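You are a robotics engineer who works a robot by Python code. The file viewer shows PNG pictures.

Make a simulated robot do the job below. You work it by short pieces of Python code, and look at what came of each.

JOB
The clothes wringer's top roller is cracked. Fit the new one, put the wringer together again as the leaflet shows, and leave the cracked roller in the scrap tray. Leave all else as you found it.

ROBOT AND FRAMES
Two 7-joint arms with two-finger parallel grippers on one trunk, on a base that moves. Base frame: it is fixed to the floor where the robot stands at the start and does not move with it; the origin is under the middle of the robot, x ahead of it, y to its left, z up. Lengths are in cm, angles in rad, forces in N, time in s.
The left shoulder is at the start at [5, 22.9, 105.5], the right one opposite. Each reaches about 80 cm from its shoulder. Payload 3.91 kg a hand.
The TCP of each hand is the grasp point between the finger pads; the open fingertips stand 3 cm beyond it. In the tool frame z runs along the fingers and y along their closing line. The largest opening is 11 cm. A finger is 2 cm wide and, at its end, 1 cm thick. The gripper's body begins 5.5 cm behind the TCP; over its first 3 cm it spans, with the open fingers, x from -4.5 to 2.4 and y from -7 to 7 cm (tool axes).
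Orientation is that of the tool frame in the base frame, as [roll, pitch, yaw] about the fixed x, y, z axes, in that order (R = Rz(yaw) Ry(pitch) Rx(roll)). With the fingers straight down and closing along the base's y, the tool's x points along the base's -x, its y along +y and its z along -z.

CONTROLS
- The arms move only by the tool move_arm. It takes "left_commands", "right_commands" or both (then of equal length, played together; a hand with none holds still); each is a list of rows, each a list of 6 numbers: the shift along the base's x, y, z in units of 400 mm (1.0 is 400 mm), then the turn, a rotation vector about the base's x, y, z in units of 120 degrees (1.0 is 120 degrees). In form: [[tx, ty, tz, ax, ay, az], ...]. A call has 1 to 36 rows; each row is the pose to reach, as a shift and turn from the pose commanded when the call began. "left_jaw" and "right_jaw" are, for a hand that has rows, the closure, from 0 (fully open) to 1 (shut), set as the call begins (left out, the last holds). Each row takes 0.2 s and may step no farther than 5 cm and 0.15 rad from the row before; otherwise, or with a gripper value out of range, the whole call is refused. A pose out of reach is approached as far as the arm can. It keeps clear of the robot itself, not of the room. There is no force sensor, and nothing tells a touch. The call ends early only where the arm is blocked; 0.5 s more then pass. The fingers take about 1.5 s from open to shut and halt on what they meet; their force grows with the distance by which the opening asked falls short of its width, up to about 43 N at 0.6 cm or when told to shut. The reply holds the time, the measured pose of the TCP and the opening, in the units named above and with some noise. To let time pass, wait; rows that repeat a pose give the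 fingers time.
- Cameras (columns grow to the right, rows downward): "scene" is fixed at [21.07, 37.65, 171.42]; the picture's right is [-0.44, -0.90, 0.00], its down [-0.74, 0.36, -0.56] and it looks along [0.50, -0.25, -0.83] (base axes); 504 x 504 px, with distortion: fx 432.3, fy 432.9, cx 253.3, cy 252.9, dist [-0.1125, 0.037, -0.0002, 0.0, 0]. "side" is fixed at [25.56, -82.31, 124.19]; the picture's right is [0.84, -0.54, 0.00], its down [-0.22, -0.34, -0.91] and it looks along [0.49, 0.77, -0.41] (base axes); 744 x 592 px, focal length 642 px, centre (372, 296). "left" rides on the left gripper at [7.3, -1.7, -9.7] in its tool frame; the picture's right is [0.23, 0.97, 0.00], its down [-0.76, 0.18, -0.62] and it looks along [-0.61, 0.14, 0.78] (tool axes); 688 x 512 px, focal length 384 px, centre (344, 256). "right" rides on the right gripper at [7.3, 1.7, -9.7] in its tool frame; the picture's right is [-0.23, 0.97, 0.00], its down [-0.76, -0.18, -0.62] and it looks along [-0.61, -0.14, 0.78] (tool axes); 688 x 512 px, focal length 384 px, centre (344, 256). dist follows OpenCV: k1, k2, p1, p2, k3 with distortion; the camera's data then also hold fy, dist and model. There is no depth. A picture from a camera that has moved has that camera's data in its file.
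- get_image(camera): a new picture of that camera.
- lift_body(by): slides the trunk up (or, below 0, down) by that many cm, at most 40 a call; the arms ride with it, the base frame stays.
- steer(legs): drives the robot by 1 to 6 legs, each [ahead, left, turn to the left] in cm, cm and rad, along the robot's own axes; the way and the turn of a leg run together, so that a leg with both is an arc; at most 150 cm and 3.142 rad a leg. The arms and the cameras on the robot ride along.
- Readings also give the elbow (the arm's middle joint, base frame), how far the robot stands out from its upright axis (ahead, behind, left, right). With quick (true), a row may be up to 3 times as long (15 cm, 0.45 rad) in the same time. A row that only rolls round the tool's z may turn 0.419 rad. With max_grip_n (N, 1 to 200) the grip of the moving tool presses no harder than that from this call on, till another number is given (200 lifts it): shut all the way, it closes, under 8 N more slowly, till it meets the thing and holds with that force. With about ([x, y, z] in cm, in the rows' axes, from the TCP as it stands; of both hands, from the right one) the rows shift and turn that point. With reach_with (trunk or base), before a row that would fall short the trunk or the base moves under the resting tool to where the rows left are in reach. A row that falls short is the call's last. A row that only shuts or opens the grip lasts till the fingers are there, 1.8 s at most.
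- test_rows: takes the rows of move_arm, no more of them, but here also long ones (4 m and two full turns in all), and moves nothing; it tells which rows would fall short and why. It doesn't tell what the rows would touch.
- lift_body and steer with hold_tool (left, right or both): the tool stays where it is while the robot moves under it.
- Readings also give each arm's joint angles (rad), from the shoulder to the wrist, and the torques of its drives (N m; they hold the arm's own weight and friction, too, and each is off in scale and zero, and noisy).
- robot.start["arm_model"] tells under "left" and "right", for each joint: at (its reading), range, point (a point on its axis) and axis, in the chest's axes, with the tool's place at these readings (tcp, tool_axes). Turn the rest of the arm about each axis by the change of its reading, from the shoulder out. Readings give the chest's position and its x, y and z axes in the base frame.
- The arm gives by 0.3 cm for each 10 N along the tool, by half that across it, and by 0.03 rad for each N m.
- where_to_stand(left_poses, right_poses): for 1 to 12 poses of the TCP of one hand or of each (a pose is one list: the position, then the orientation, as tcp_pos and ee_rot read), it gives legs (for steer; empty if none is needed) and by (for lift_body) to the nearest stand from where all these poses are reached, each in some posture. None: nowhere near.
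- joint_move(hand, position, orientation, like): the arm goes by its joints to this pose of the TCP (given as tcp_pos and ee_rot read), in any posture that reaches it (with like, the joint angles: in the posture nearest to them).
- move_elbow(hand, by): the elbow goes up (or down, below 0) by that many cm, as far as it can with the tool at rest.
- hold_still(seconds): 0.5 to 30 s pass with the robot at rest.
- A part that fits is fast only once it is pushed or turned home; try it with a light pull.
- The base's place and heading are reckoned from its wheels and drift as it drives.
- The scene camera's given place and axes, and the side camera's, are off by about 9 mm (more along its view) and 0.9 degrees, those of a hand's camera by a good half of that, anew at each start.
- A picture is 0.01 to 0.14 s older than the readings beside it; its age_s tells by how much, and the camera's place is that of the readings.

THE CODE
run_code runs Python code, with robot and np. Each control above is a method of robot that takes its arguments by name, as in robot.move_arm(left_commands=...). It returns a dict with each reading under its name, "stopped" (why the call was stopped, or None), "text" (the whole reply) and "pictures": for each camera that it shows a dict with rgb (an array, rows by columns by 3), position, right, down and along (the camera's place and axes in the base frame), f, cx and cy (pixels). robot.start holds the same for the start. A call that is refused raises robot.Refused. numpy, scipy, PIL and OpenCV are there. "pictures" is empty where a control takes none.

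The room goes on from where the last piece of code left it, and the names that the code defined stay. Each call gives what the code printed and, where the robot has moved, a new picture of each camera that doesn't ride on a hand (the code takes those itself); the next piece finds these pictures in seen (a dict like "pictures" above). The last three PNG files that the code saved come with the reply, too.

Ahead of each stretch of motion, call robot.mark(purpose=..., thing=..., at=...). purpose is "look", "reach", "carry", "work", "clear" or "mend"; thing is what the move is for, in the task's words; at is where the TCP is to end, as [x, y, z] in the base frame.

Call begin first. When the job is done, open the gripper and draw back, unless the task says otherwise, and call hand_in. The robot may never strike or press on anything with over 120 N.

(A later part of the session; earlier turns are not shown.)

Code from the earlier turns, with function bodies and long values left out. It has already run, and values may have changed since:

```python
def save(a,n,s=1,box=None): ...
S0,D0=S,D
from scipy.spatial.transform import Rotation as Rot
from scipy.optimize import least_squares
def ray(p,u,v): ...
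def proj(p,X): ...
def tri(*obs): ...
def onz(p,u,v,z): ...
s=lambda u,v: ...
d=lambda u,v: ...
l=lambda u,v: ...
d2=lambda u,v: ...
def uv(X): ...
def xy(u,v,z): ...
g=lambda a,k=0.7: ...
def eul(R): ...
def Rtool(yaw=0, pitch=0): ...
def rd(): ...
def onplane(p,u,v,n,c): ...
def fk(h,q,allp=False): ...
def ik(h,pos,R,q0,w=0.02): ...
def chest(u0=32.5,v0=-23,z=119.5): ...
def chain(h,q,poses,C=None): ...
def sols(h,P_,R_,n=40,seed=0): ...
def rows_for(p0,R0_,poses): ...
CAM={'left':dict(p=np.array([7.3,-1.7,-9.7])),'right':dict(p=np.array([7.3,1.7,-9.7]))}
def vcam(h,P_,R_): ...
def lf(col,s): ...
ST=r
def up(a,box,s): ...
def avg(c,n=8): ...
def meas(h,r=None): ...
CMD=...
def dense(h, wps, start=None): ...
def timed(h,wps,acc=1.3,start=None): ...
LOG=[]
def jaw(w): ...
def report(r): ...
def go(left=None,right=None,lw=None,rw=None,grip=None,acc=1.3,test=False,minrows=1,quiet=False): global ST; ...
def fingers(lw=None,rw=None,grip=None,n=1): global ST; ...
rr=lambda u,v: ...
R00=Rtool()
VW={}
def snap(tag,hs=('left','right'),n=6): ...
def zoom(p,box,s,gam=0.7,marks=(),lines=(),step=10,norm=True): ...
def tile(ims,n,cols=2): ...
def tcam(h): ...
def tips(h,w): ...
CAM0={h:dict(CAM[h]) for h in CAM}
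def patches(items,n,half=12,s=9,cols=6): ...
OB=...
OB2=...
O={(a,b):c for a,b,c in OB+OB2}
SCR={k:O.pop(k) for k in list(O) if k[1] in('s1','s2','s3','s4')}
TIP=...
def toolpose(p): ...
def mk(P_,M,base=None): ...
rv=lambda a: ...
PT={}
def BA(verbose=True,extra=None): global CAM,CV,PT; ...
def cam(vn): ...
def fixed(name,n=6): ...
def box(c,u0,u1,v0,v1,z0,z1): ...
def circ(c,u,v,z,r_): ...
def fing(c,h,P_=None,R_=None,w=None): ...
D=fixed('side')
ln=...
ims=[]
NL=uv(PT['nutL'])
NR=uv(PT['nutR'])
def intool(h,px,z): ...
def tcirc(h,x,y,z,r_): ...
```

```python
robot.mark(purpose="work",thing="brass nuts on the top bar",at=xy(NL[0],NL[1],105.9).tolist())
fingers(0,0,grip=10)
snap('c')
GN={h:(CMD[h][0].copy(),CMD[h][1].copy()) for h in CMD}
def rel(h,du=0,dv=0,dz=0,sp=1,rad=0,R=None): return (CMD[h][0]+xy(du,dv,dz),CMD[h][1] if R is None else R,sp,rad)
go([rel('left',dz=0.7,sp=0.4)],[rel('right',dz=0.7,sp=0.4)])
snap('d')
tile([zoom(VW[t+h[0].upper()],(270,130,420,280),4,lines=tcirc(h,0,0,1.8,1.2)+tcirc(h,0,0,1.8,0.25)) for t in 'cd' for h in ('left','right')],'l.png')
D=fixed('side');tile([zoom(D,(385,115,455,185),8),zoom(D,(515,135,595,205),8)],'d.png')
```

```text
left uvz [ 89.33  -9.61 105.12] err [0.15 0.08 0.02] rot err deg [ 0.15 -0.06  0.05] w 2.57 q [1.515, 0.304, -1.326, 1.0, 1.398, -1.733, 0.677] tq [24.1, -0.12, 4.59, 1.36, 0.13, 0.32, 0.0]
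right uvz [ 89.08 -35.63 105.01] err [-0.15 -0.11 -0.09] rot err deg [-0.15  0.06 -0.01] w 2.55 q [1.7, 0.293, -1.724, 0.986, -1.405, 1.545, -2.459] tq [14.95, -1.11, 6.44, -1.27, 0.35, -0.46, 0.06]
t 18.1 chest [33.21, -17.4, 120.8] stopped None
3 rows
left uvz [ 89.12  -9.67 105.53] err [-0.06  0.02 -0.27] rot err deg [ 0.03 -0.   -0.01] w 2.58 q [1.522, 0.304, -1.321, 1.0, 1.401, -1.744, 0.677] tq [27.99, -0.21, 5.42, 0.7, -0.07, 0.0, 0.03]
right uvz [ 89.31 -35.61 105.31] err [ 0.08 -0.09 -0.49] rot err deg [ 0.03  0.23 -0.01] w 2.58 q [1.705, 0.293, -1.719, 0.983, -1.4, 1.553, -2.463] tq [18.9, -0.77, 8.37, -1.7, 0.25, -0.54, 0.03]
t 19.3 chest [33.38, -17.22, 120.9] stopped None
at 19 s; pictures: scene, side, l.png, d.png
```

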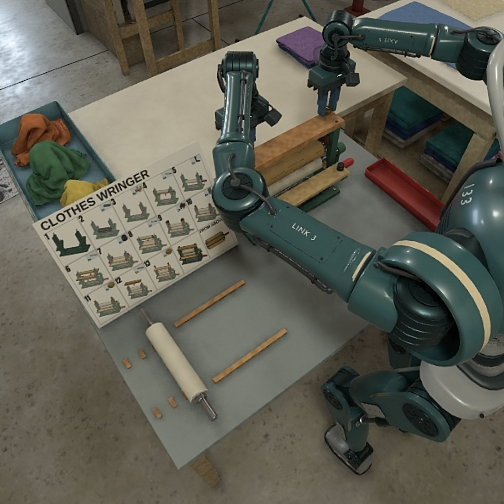

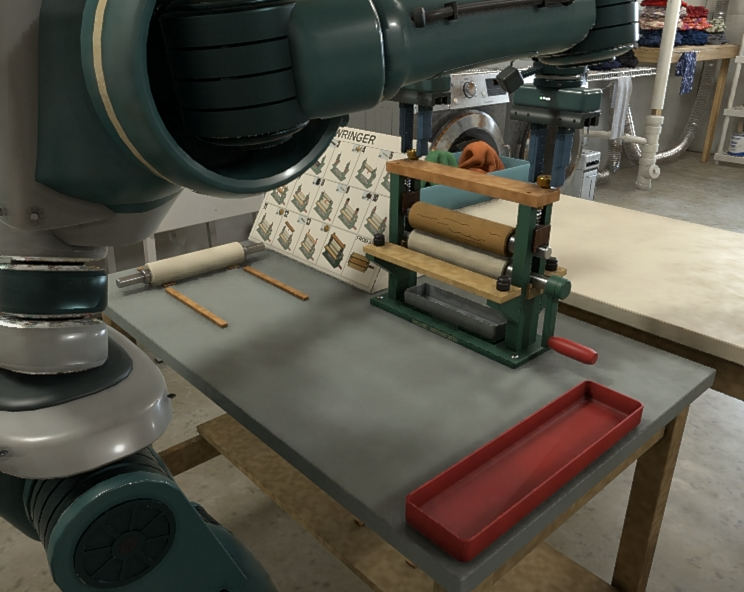

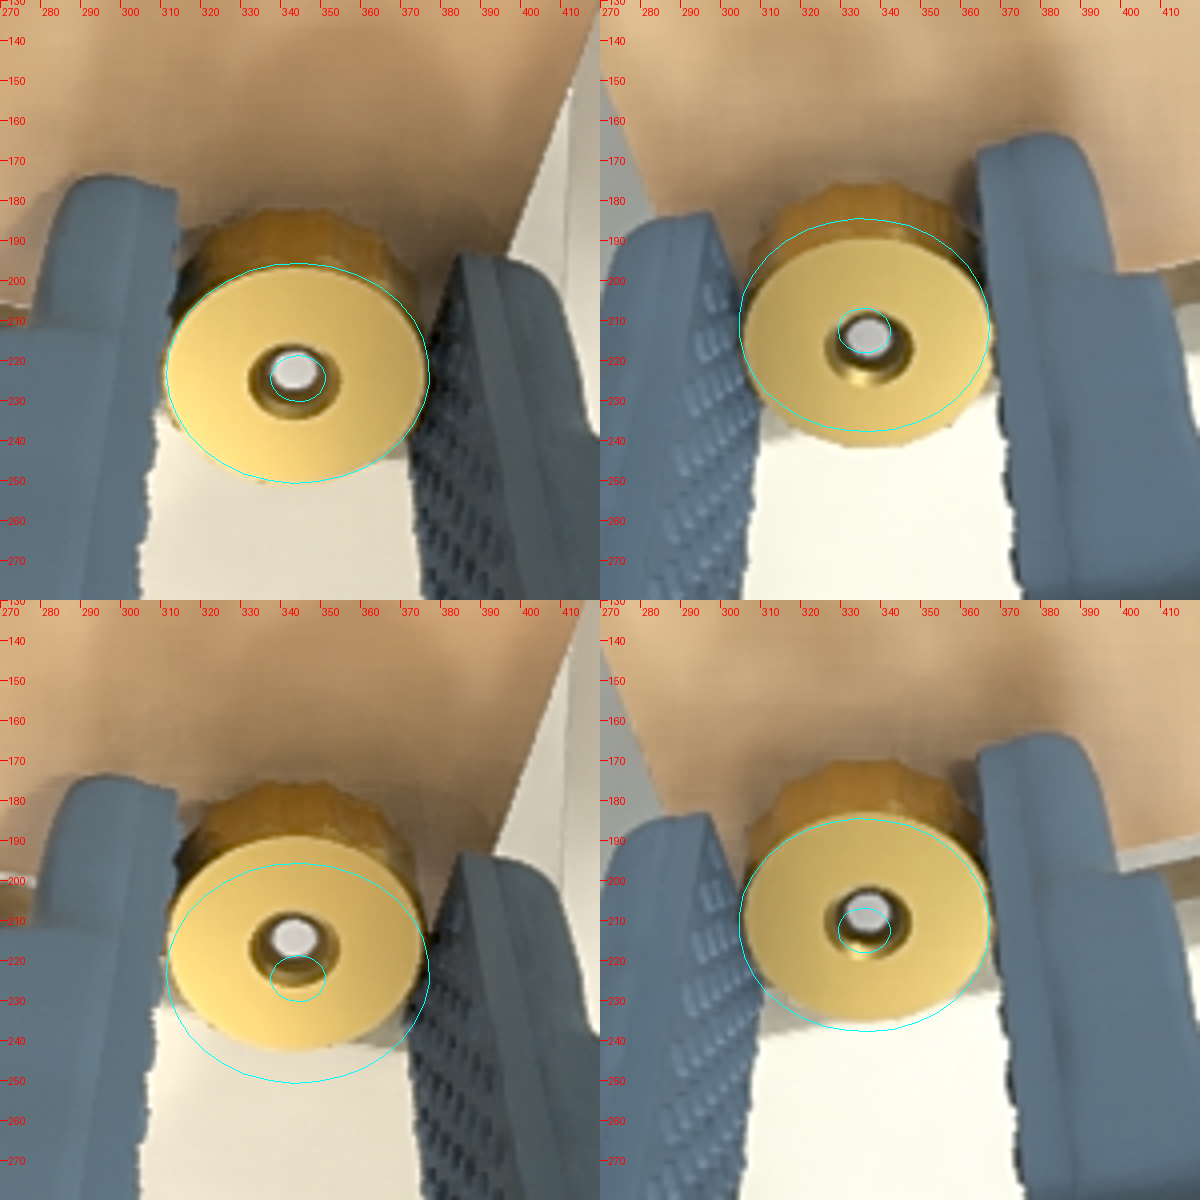

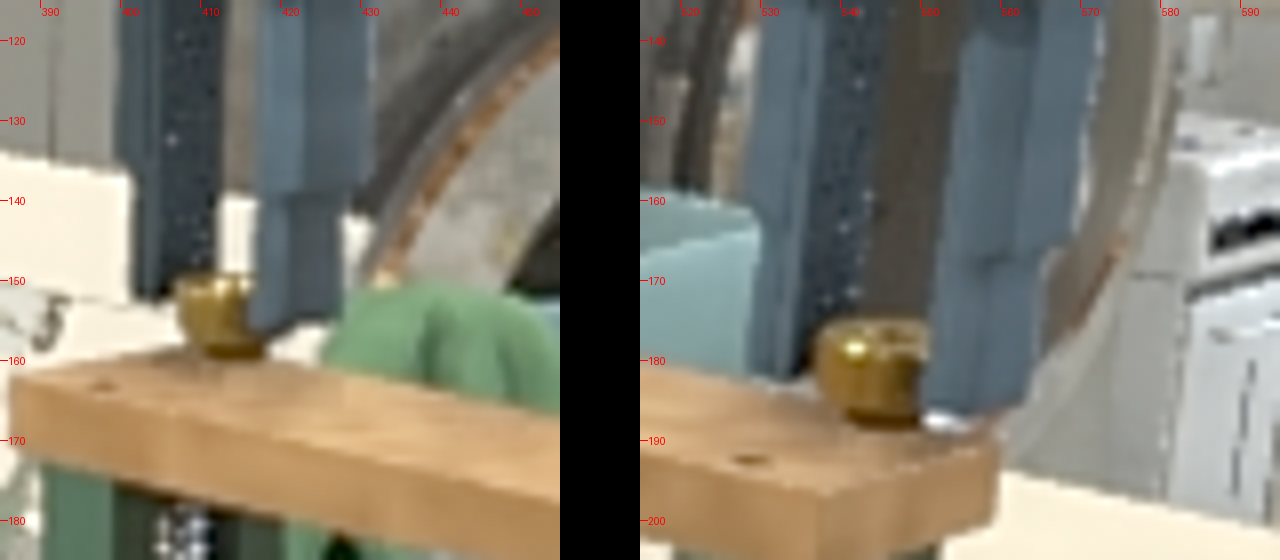

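```python
O[('bL','nutL')]=(343.5,224.8); O[('bR','nutR')]=(333.6,217.4)
BA(verbose=False); NL=uv(PT['nutL']);NR=uv(PT['nutR']); print(NL,NR,uv(PT['holeL']),uv(PT['holeR']))
def spin(left=None,right=None,lw=None,rw=None,grip=None,rate=0.38,quiet=False,test=False):
    # each: (angle about the vertical, shift of the TCP over the stroke)
    global ST
    W={h:w for h,w in (('left',left),('right',right)) if w}
    N=int(np.ceil(max(abs(w[0]) for w in W.values())/rate))+2
    sp=np.ones(N); sp[0]=sp[-1]=0.3; sp[1]=sp[-2]=0.7; a=np.cumsum(sp)/sp.sum()
    PS={h:[(CMD[h][0]+np.array(w[1])*t,rv(-CMD[h][1][:,2]*w[0]*t)@CMD[h][1]) for t in a] for h,w in W.items()}
    kw={h+'_commands':rows_for(*CMD[h],PS[h]) for h in W}
    if test: print(robot.test_rows(**kw)['text']); return
    if lw is not None: kw['left_jaw']=jaw(lw)
    if rw is not None: kw['right_jaw']=jaw(rw)
    if grip is not None: kw['max_grip_n']=grip
    r=robot.move_arm(**kw); ST=r
    for h in W: CMD[h]=PS[h][-1]
    LOG.append((r,dict(CMD)))
    if r['stopped'] or 'short' in r['text']: print('!!!',r['text'])
    if not quiet: print(N,'rows'); report(r)
spin((2.1,[0,0,0]),(-5.0,[0,0,0]),test=True)
```

```text
[ 89.2   -9.7  103.29] [ 89.24 -35.53 103.34] [ 85.26  -9.69 101.66] [ 85.3  -35.56 101.74]
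right hand would fall short: row 10, 11, 12, 13, 14, 15, 16 (row 10: joint 7 at its end (1 is at the shoulder); short by 0.0 cm and 2.531 rad; another posture of the arm reaches the last pose; with reach_with the robot looks for a place from which the rows are in reach)
at 19 s; pictures: scene, side
```

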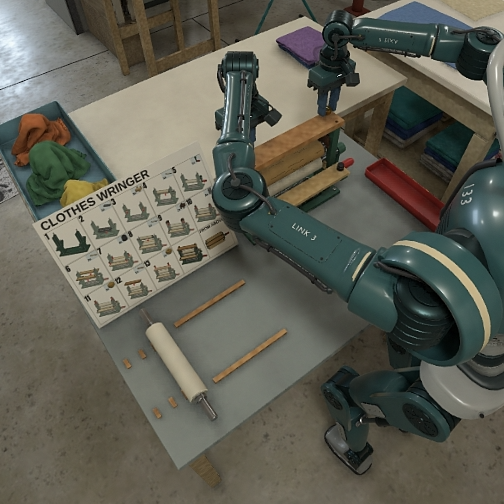

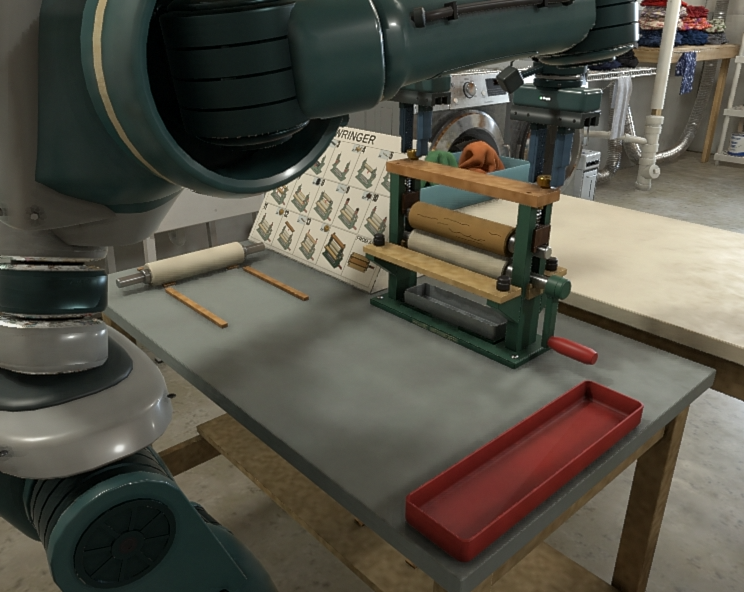

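```python
def rows_for(p0,R0_,poses):
    out=[];prev=np.zeros(3)
    for p,R_ in poses:
        w=Rot.from_matrix(R_@R0_.T).as_rotvec(); n=np.linalg.norm(w)
        if n>1e-6:
            c=[w*(n+2*np.pi*k)/n for k in (-1,0,1)]; w=min(c,key=lambda a:np.linalg.norm(a-prev))
        prev=w; out.append([*((p-p0)/40).tolist(),*(w/np.radians(120)).tolist()])
    return out
spin((2.1,[0,0,0]),(-5.0,[0,0,0]),test=True)
robot.mark(purpose="work",thing="brass nuts on the top bar",at=xy(NL[0],NL[1],105.5).tolist())
go([rel('left',dz=-0.3,sp=0.5)],[(xy(NR[0],NR[1]-0.04,105.2),R00,0.5)],rw=3.7)
spin((2.1,[0,0,0.05]),(-5.0,[0,0,0]))
snap('e')
tile([zoom(VW[t+h[0].upper()],(270,130,420,280),4,lines=tcirc(h,0,0,1.8,1.2)+tcirc(h,0,0,1.8,0.25)) for t in 'de' for h in ('left','right')],'l.png')
D=fixed('side');tile([zoom(D,(385,115,455,185),8),zoom(D,(515,135,595,205),8)],'d.png')
```

```text
every row is in reach
2 rows
left uvz [ 89.11  -9.67 105.55] err [-0.07  0.02  0.05] rot err deg [ 0.09 -0.17 -0.01] w 2.57 q [1.522, 0.304, -1.321, 1.002, 1.398, -1.74, 0.679] tq [22.15, 0.26, 3.92, 0.81, 0.11, -0.59, -0.03]
right uvz [ 89.26 -35.53 105.13] err [ 0.02  0.04 -0.07] rot err deg [-0.26 -0.17 -0.13] w 3.69 q [1.703, 0.291, -1.723, 0.986, -1.407, 1.545, -2.457] tq [14.36, 0.74, 6.06, -1.51, -0.11, -0.02, 0.0]
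t 20.2 chest [33.32, -17.28, 120.92] stopped None
16 rows
left uvz [ 89.3   -9.72 105.52] err [ 0.12 -0.04 -0.03] rot err deg [-0.35 -0.31  0.33] w 2.37 q [1.484, 0.295, -1.236, 1.0, 1.33, -1.773, 2.773] tq [22.26, -0.02, 4.07, 0.97, 0.28, -1.35, 0.08]
right uvz [ 89.29 -35.58 105.15] err [ 0.05 -0.01 -0.05] rot err deg [ 0.37 -0.15 -0.08] w 3.69 q [1.84, 0.253, -2.019, 0.984, -1.14, 1.41, 2.496] tq [14.58, 0.05, 5.45, -3.64, -0.13, -0.01, -0.07]
t 24.0 chest [33.29, -17.28, 120.74] stopped None
at 24 s; pictures: scene, side, l.png, d.png
```

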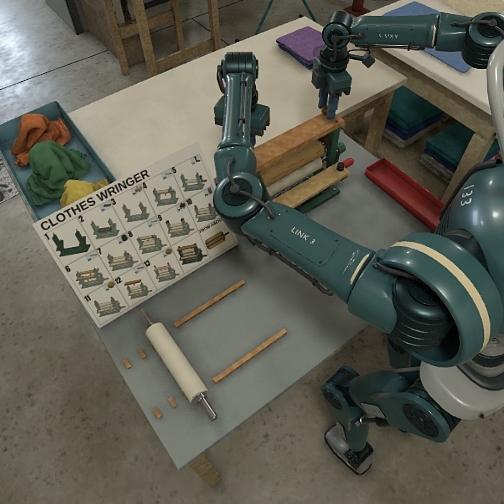

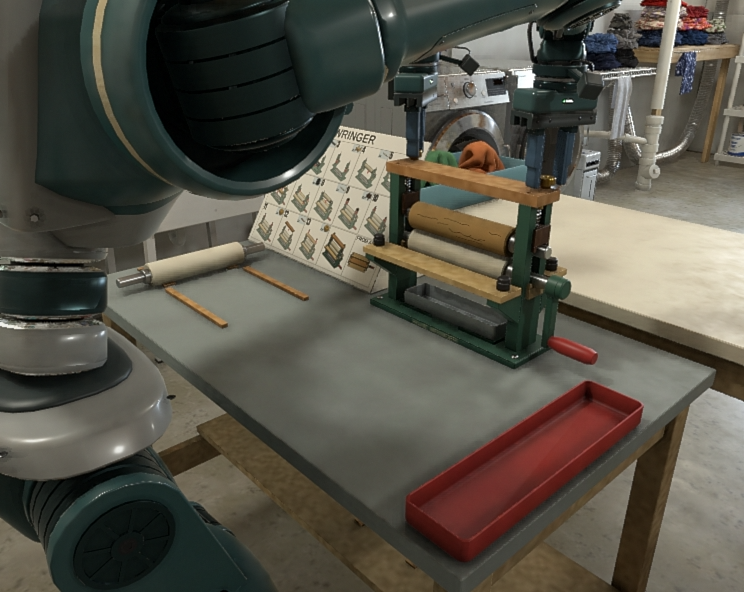

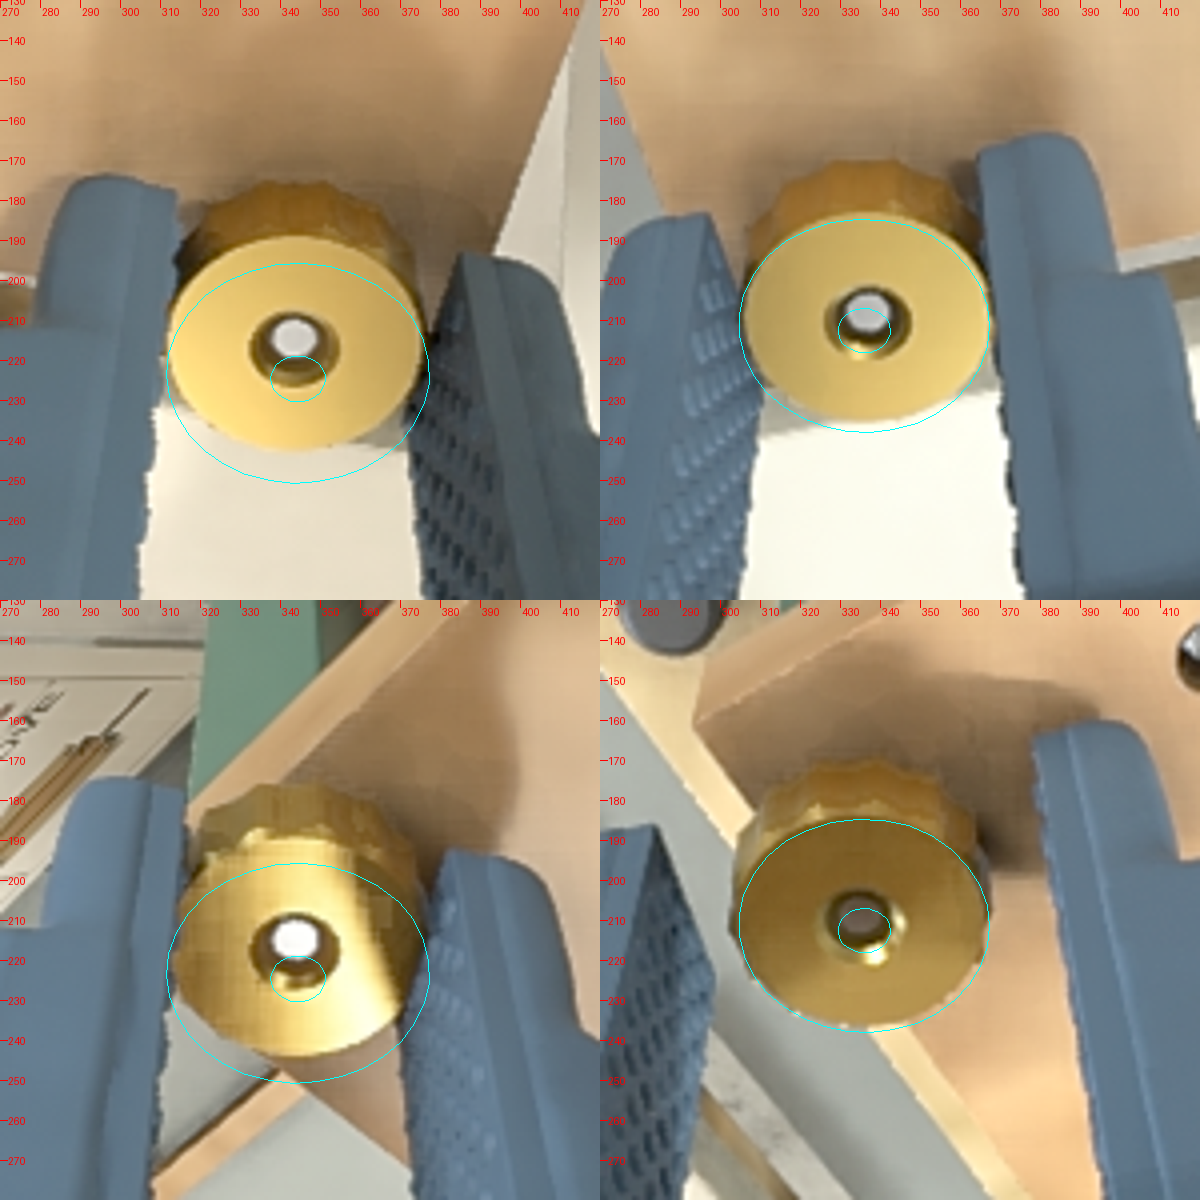

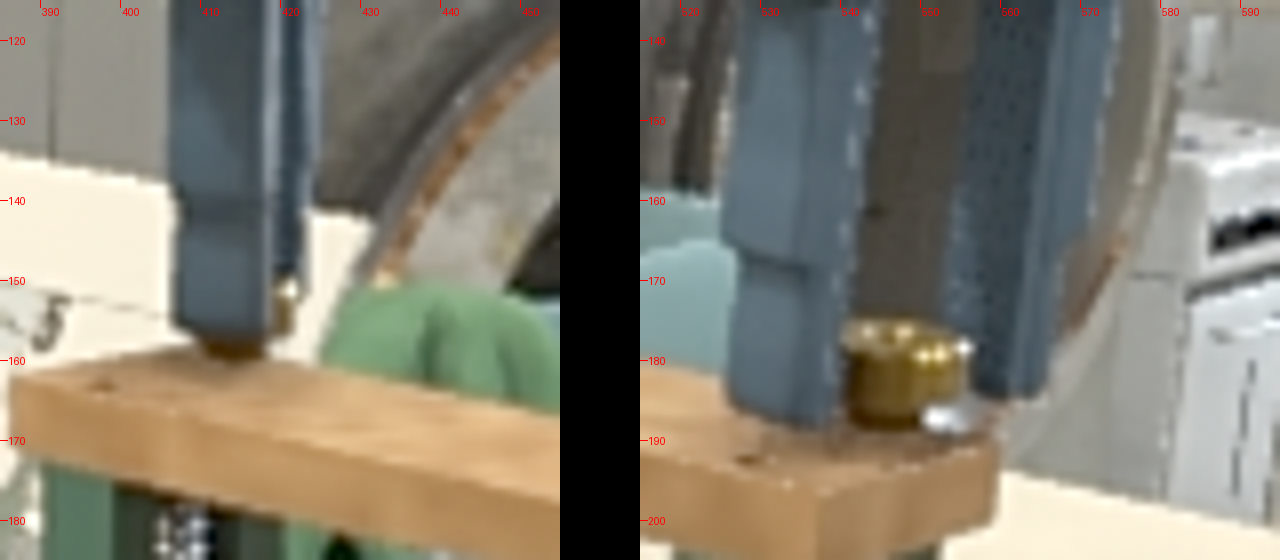

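```python
go([rel('left',dz=0.35,sp=0.3)],[rel('right',dz=0.0,sp=0.3)],rw=0,grip=12,minrows=4)
snap('f')
tile([zoom(VW[t+h[0].upper()],(290,160,390,260),6,lines=tcirc(h,0,0,1.8,1.2)+tcirc(h,0,0,1.8,0.25)) for t in 'ef' for h in ('left','right')],'l.png')
D=fixed('side');tile([zoom(D,(385,115,455,185),8),zoom(D,(515,135,595,205),8)],'d.png')
```

```text
4 rows
left uvz [ 89.3   -9.73 105.52] err [ 0.12 -0.05 -0.38] rot err deg [-0.07 -0.22  0.22] w 2.34 q [1.485, 0.291, -1.237, 0.997, 1.328, -1.778, 2.77] tq [25.8, 0.74, 5.04, 2.0, 0.26, -1.61, 0.01]
right uvz [ 89.33 -35.6  105.14] err [ 0.1  -0.03 -0.06] rot err deg [ 0.1   0.13 -0.14] w 2.45 q [1.838, 0.25, -2.018, 0.976, -1.138, 1.415, 2.494] tq [14.16, -0.5, 4.74, -2.0, 0.16, -0.18, -0.03]
t 26.0 chest [33.32, -17.28, 120.73] stopped None
at 26 s; pictures: scene, side, l.png, d.png
```

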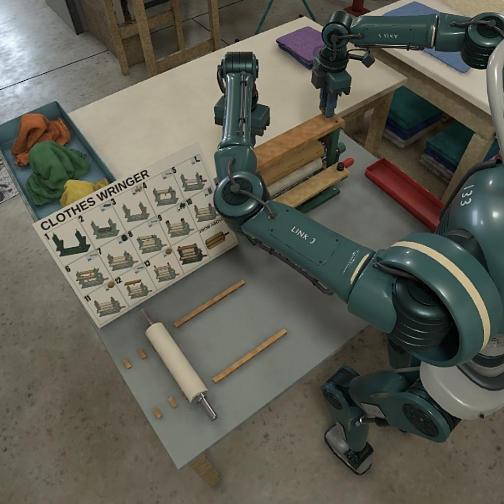

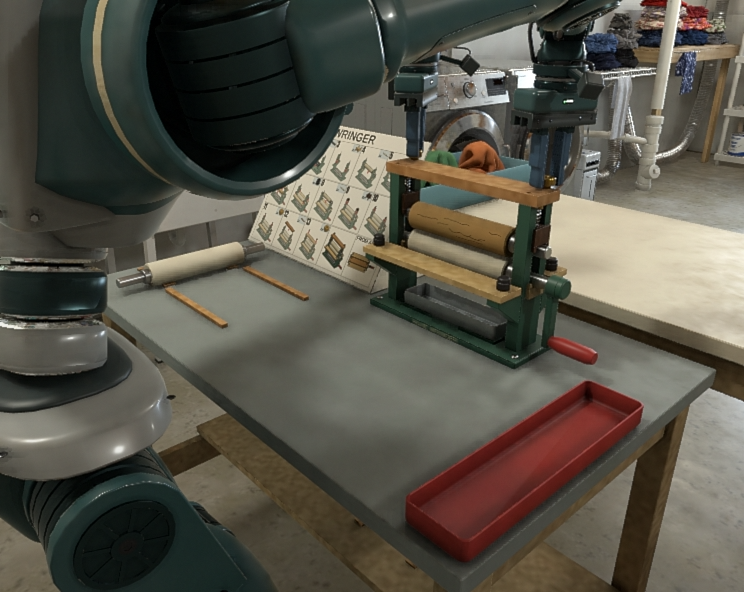

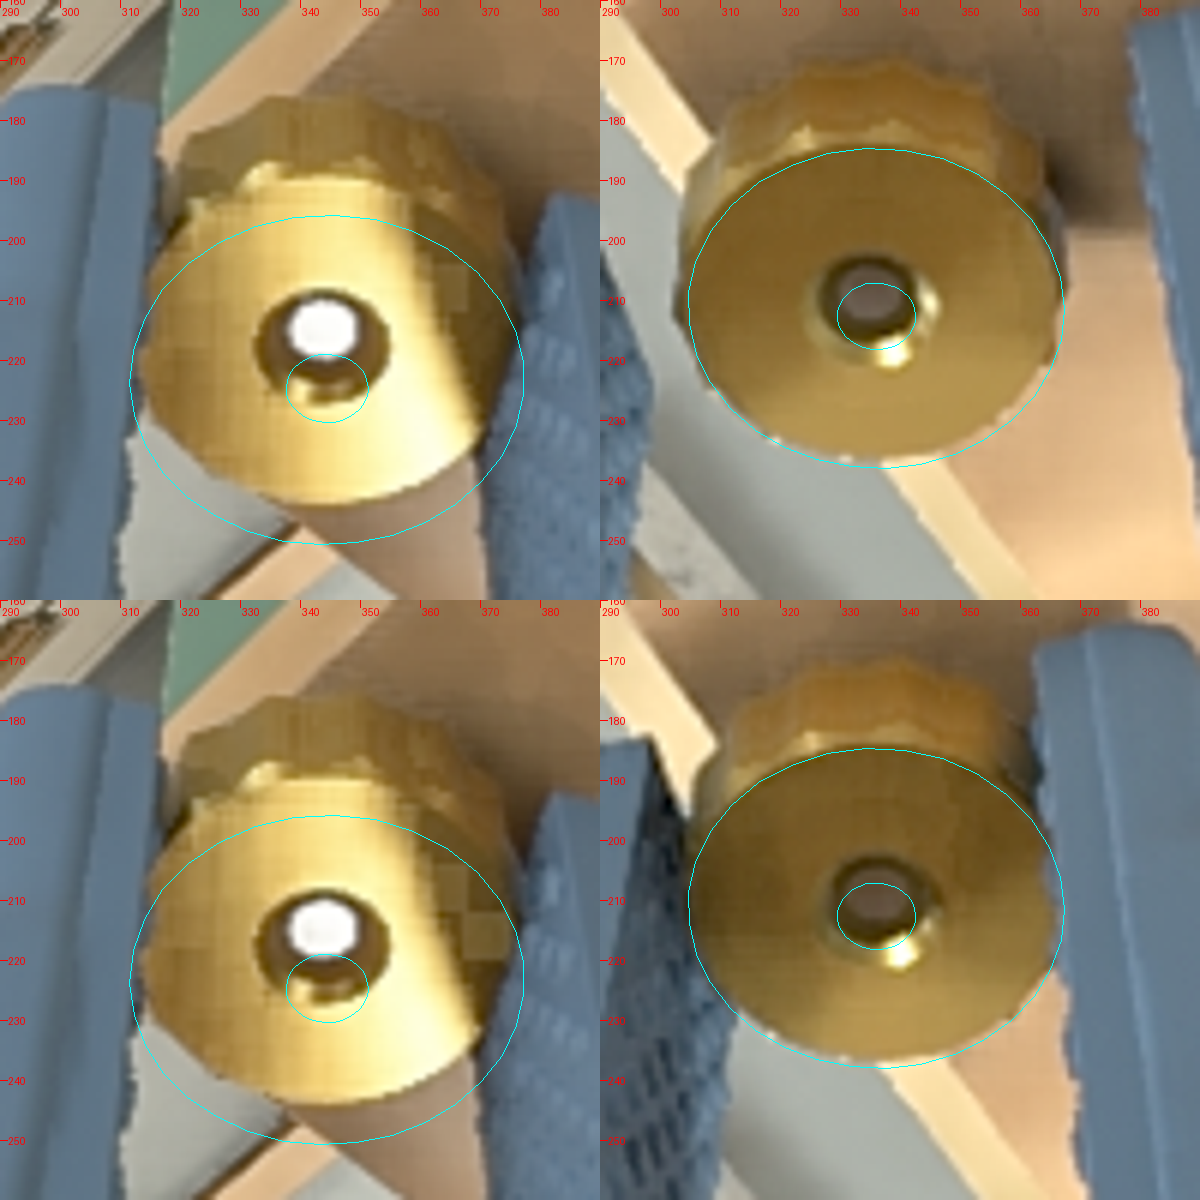

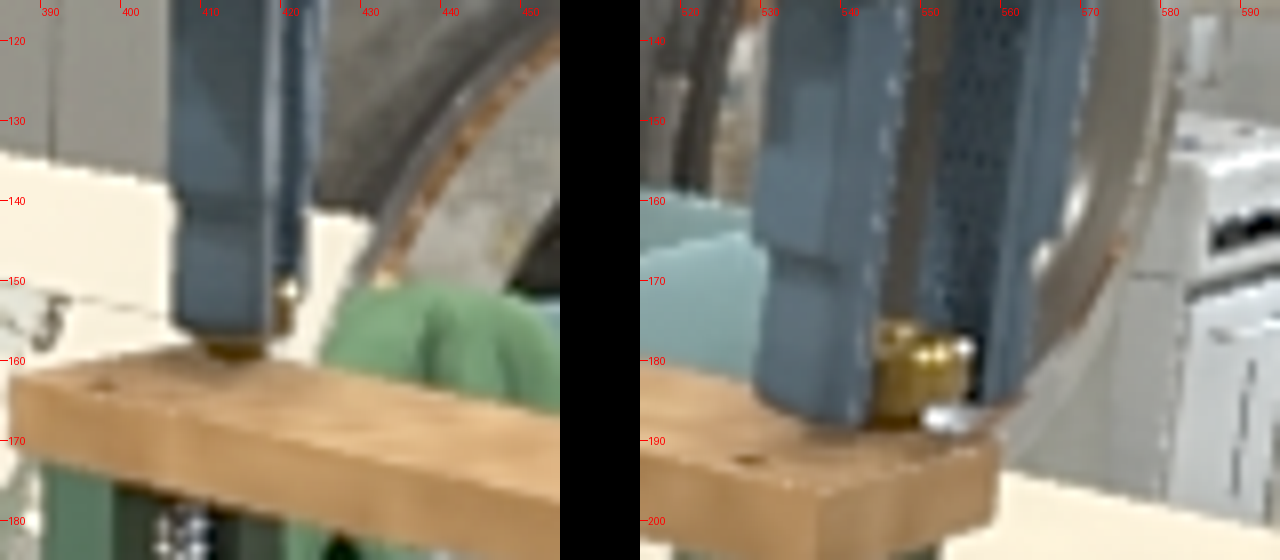

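```python
go([(xy(NL[0],NL[1],105.2),CMD['left'][1],0.6)],[rel('right')],lw=3.7,rw=0,grip=20,quiet=True)
spin((-5.5,[0,0,0]),(5.25,[0,0,0.15]))
snap('g')
tile([zoom(VW[t+h[0].upper()],(290,160,390,260),6,lines=tcirc(h,0,0,1.8,1.2)+tcirc(h,0,0,1.8,0.25)) for t in 'fg' for h in ('left','right')],'l.png')
D=fixed('side');tile([zoom(D,(385,115,455,185),8),zoom(D,(515,135,595,205),8)],'d.png')
```

```text
17 rows
left uvz [ 89.4   -9.69 105.16] err [ 0.2   0.01 -0.04] rot err deg [ 0.04  0.29 -0.54] w 3.65 q [1.518, 0.302, -1.37, 0.988, 1.426, -1.702, -2.733] tq [23.79, -0.59, 4.27, 0.37, -0.03, 0.07, -0.02]
right uvz [ 89.46 -35.59 105.18] err [ 0.22 -0.02 -0.17] rot err deg [ 0.03 -0.47  0.16] w 2.34 q [1.672, 0.297, -1.695, 0.986, -1.442, 1.539, -2.714] tq [14.49, -0.25, 5.76, -0.46, 0.26, 0.61, -0.03]
t 30.6 chest [33.22, -17.27, 121.88] stopped None
at 31 s; pictures: scene, side, l.png, d.png
```

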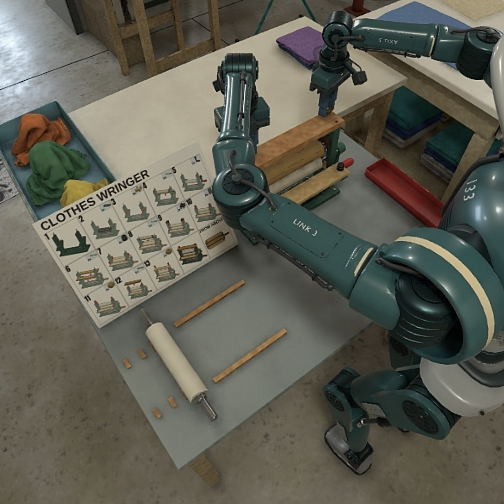

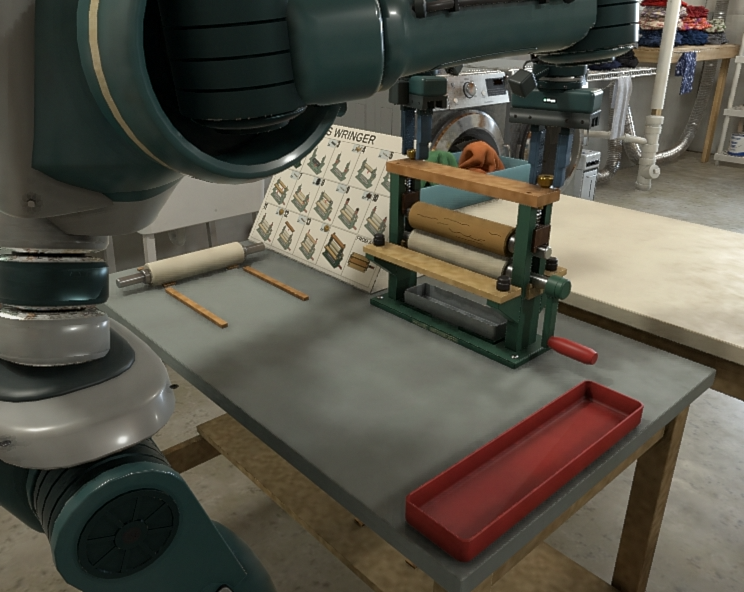

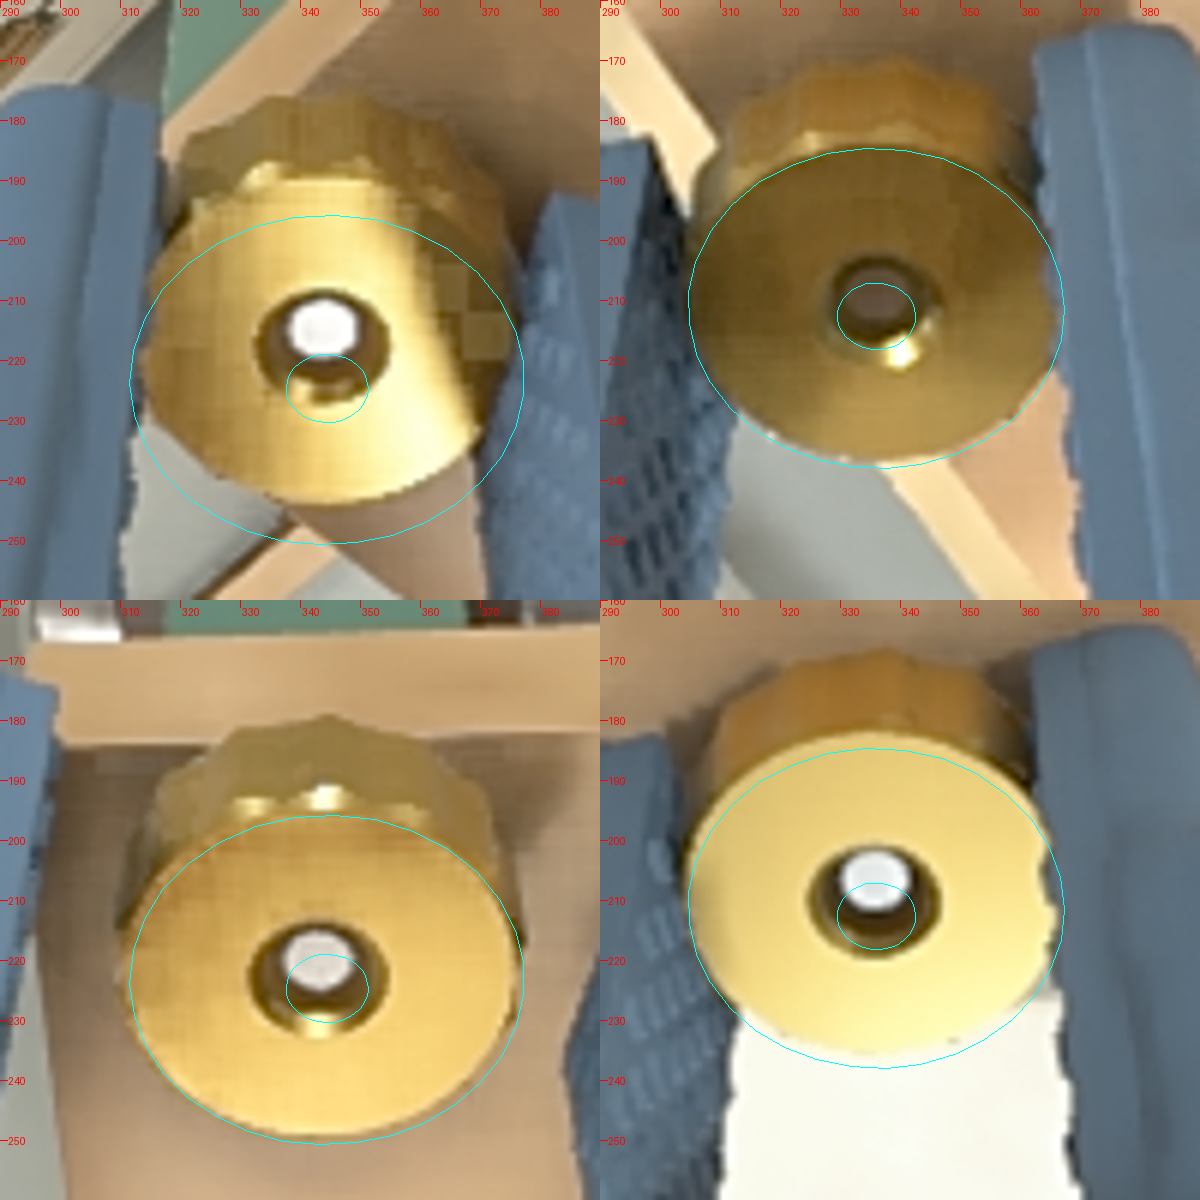

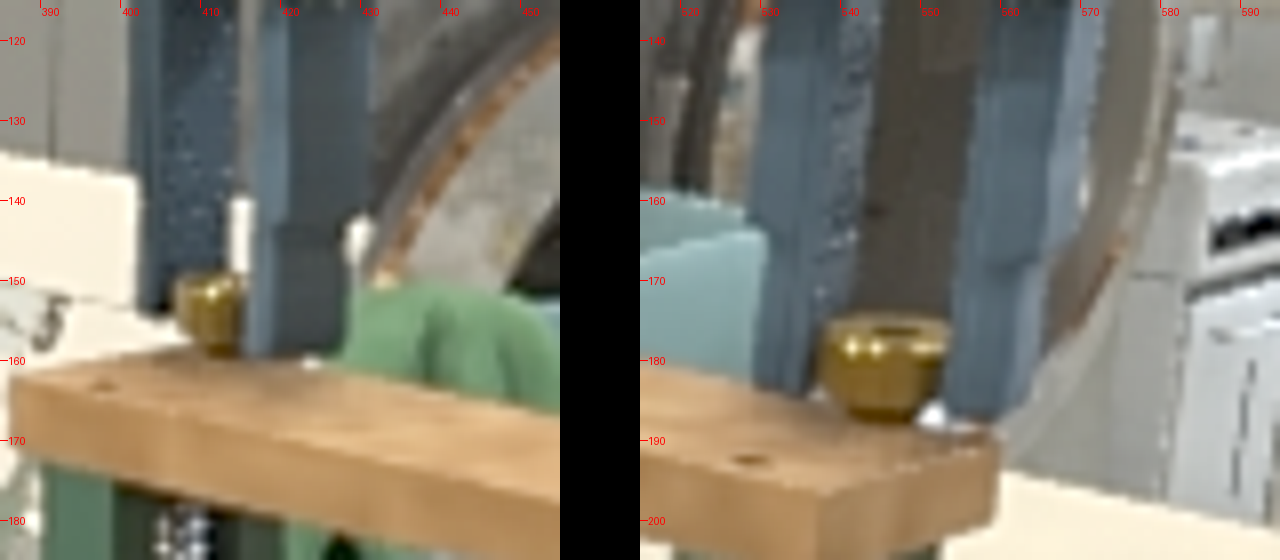

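```python
TURN={'left':1.7,'right':5.1}
def nuttop(D):
    out=[]
    for (x0,x1,y0,y1) in ((410,414,146,153),(542,550,170,178)):
        a=D['rgb'][y0:y1,x0:x1].astype(float); out.append((a[...,0]-a[...,2]).mean(1).round())
    return out
print(nuttop(D0)); print(nuttop(D))
go([rel('left')],[rel('right',dz=0.3,sp=0.3)],lw=0,rw=0,grip=20,minrows=4)
snap('h')
D=fixed('side');print(nuttop(D))
tile([zoom(VW[t+h[0].upper()],(290,160,390,260),6,lines=tcirc(h,0,0,1.8,1.2)+tcirc(h,0,0,1.8,0.25)) for t in 'h' for h in ('left','right')]+[zoom(D,(385,115,455,185),8),zoom(D,(515,135,590,205),8)],'l.png')
```

```text
[array([35., 34., 40., 54., 71., 80., 76.]), array([ 6.,  6.,  7., 12., 26., 46., 63., 69.])]
[array([-8., -4.,  9., 32., 53., 63., 62.]), array([ 6.,  6.,  8., 15., 26., 37., 46., 58.])]
4 rows
left uvz [ 89.39  -9.64 105.11] err [ 0.19  0.06 -0.09] rot err deg [-0.03  0.01 -0.02] w 2.36 q [1.517, 0.307, -1.368, 0.998, 1.426, -1.7, -2.723] tq [24.91, -1.12, 4.9, 1.42, 0.13, 0.72, 0.05]
right uvz [ 89.46 -35.59 105.18] err [ 0.22 -0.02 -0.47] rot err deg [ 0.03 -0.47  0.16] w 2.34 q [1.672, 0.3, -1.693, 0.993, -1.443, 1.538, -2.71] tq [18.52, -0.69, 7.26, 0.39, 0.77, 1.02, 0.06]
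t 32.4 chest [33.43, -17.24, 121.8] stopped None
[array([-10.,  -7.,   4.,  22.,  41.,  52.,  50.]), array([ 6.,  6.,  9., 15., 26., 37., 46., 58.])]
at 32 s; pictures: scene, side, l.png
```

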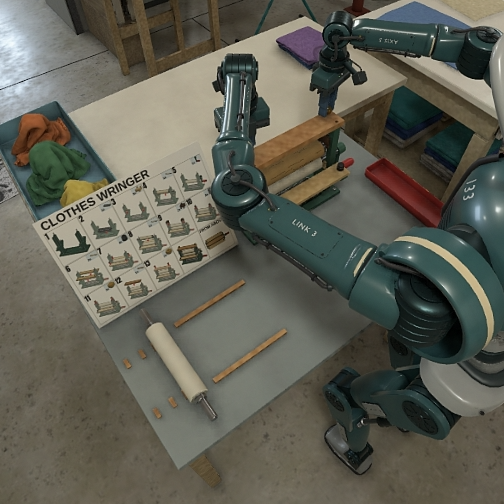

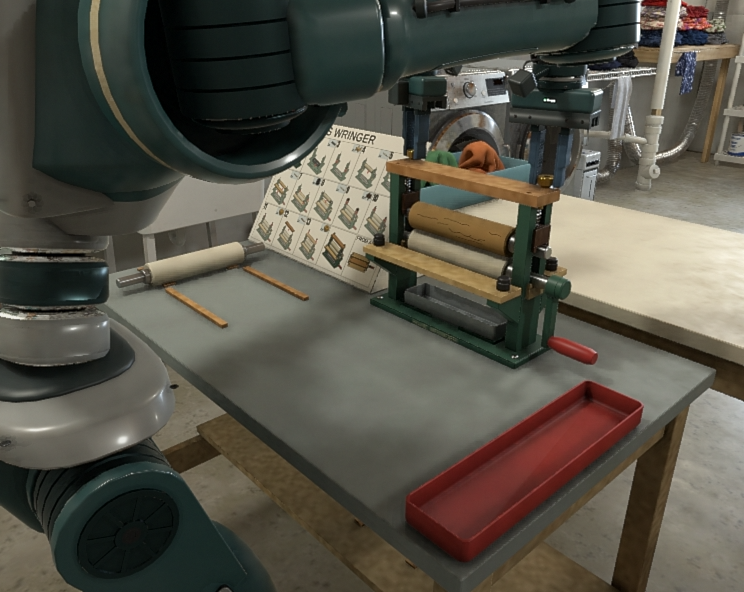

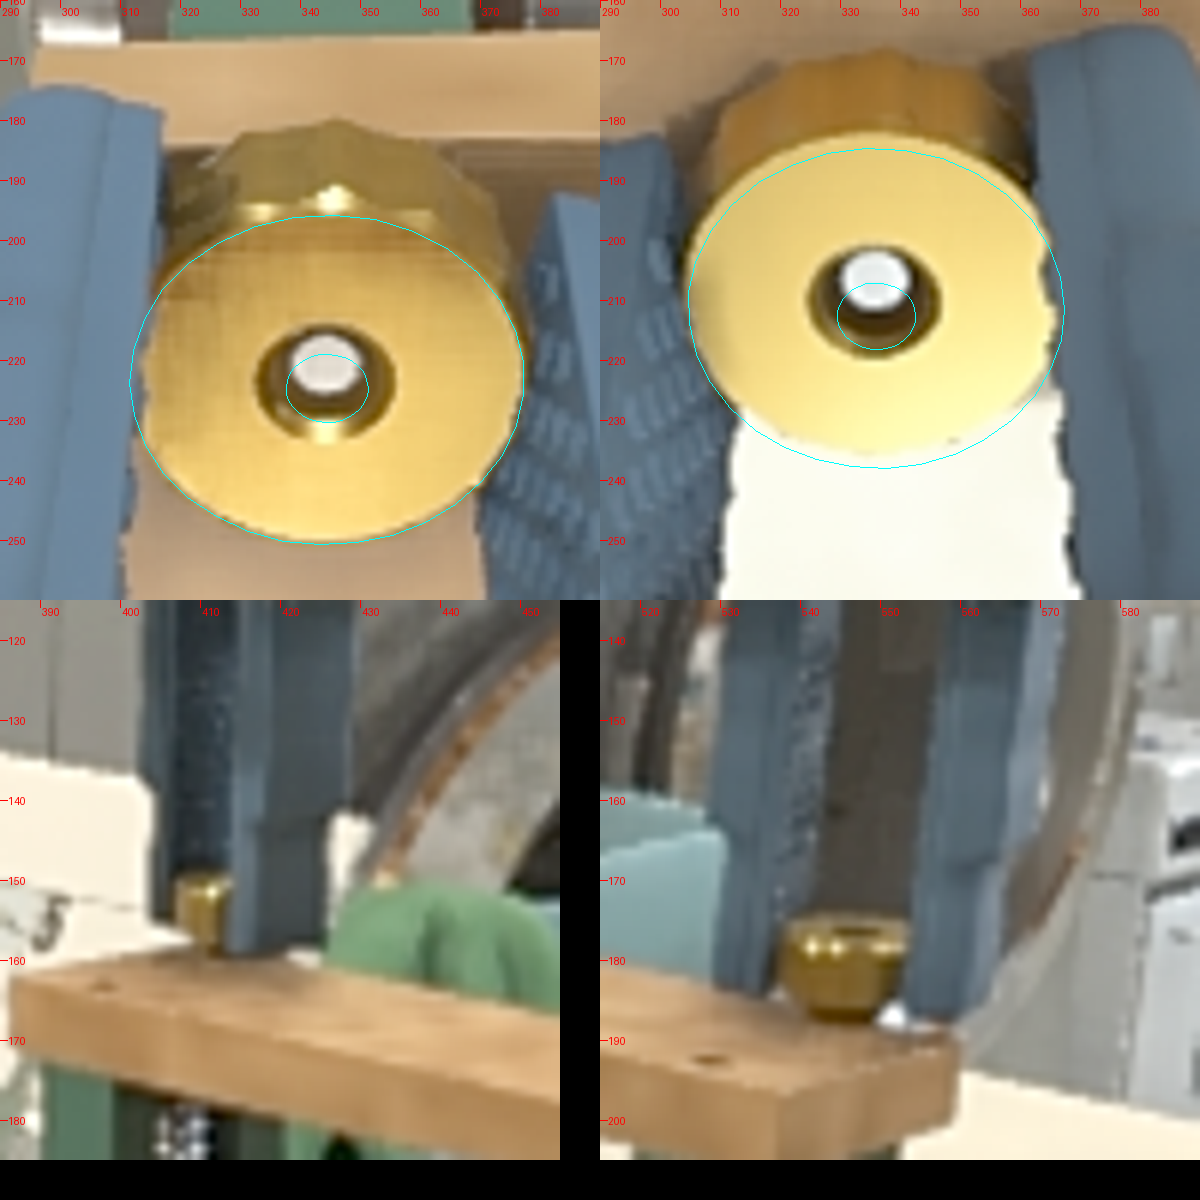

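```python
AX={'left':xy(NL[0]-0.03,NL[1],0),'right':xy(NR[0]-0.03,NR[1],0)}
def stroke(spec,lead=3,rate=0.39,grip=20,tail=0):
    # spec[h]=dict(ang,w,z0,z1,pull): lead rows settle on the axis at height z0 while the jaw moves, then the turn
    global ST
    N=int(np.ceil(max(abs(s_['ang']) for s_ in spec.values())/rate))+2
    sp=np.ones(N); sp[0]=sp[-1]=0.3; sp[1]=sp[-2]=0.7; a=np.cumsum(sp)/sp.sum()
    kw={};PS={}
    for h,s_ in spec.items():
        p0,R0_=CMD[h]; ax=s_.get('ax',AX[h]); p1=ax+[0,0,s_['z0']]
        ps=[(p0+(p1-p0)*(i+1)/lead,R0_) for i in range(lead)]
        for i,t in enumerate(a):
            dz=(s_['z1']-s_['z0'])*t+s_.get('pull',0)*{N-2:0.3,N-1:1}.get(i,0)
            ps.append((p1+[0,0,dz],rv(-R0_[:,2]*s_['ang']*t)@R0_))
        ps+=[ps[-1]]*tail
        PS[h]=ps; kw[h+'_commands']=rows_for(p0,R0_,ps); kw[h+'_jaw']=jaw(s_['w'])
    r=robot.move_arm(max_grip_n=grip,**kw); ST=r
    for h in PS: CMD[h]=PS[h][-1]
    LOG.append((r,dict(CMD)))
    if r['stopped'] or 'short' in r['text']: print('!!!',r['text'])
    report(r)
def nutview(t):
    snap(t); D=fixed('side')
    tile([zoom(VW[t+h[0].upper()],(290,160,390,260),6,lines=tcirc(h,0,0,1.8,1.2)+tcirc(h,0,0,1.8,0.25)) for h in ('left','right')]+[zoom(D,(385,115,455,185),8),zoom(D,(515,135,590,205),8)],'l.png')
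stroke({'left':dict(ang=5.5,w=0,z0=105.2,z1=105.28,pull=0.28),'right':dict(ang=-5.5,w=3.6,z0=105.25,z1=105.25)})
TURN['left']+=5.5
nutview('i')
```

```text
left uvz [ 89.37  -9.64 105.21] err [ 0.19  0.05 -0.35] rot err deg [ 0.12 -0.1   0.45] w 2.36 q [1.37, 0.257, -1.051, 1.005, 1.138, -1.843, 2.744] tq [27.28, -1.24, 5.16, 3.9, 0.63, -0.8, -0.01]
right uvz [ 89.25 -35.61 105.11] err [ 0.04 -0.08 -0.14] rot err deg [0.06 0.21 0.27] w 3.57 q [1.791, 0.269, -1.957, 0.993, -1.21, 1.426, 2.758] tq [15.17, 0.6, 5.17, -2.66, -0.16, -0.1, 0.0]
t 37.6 chest [33.23, -17.07, 122.01] stopped None
at 38 s; pictures: scene, side, l.png
```

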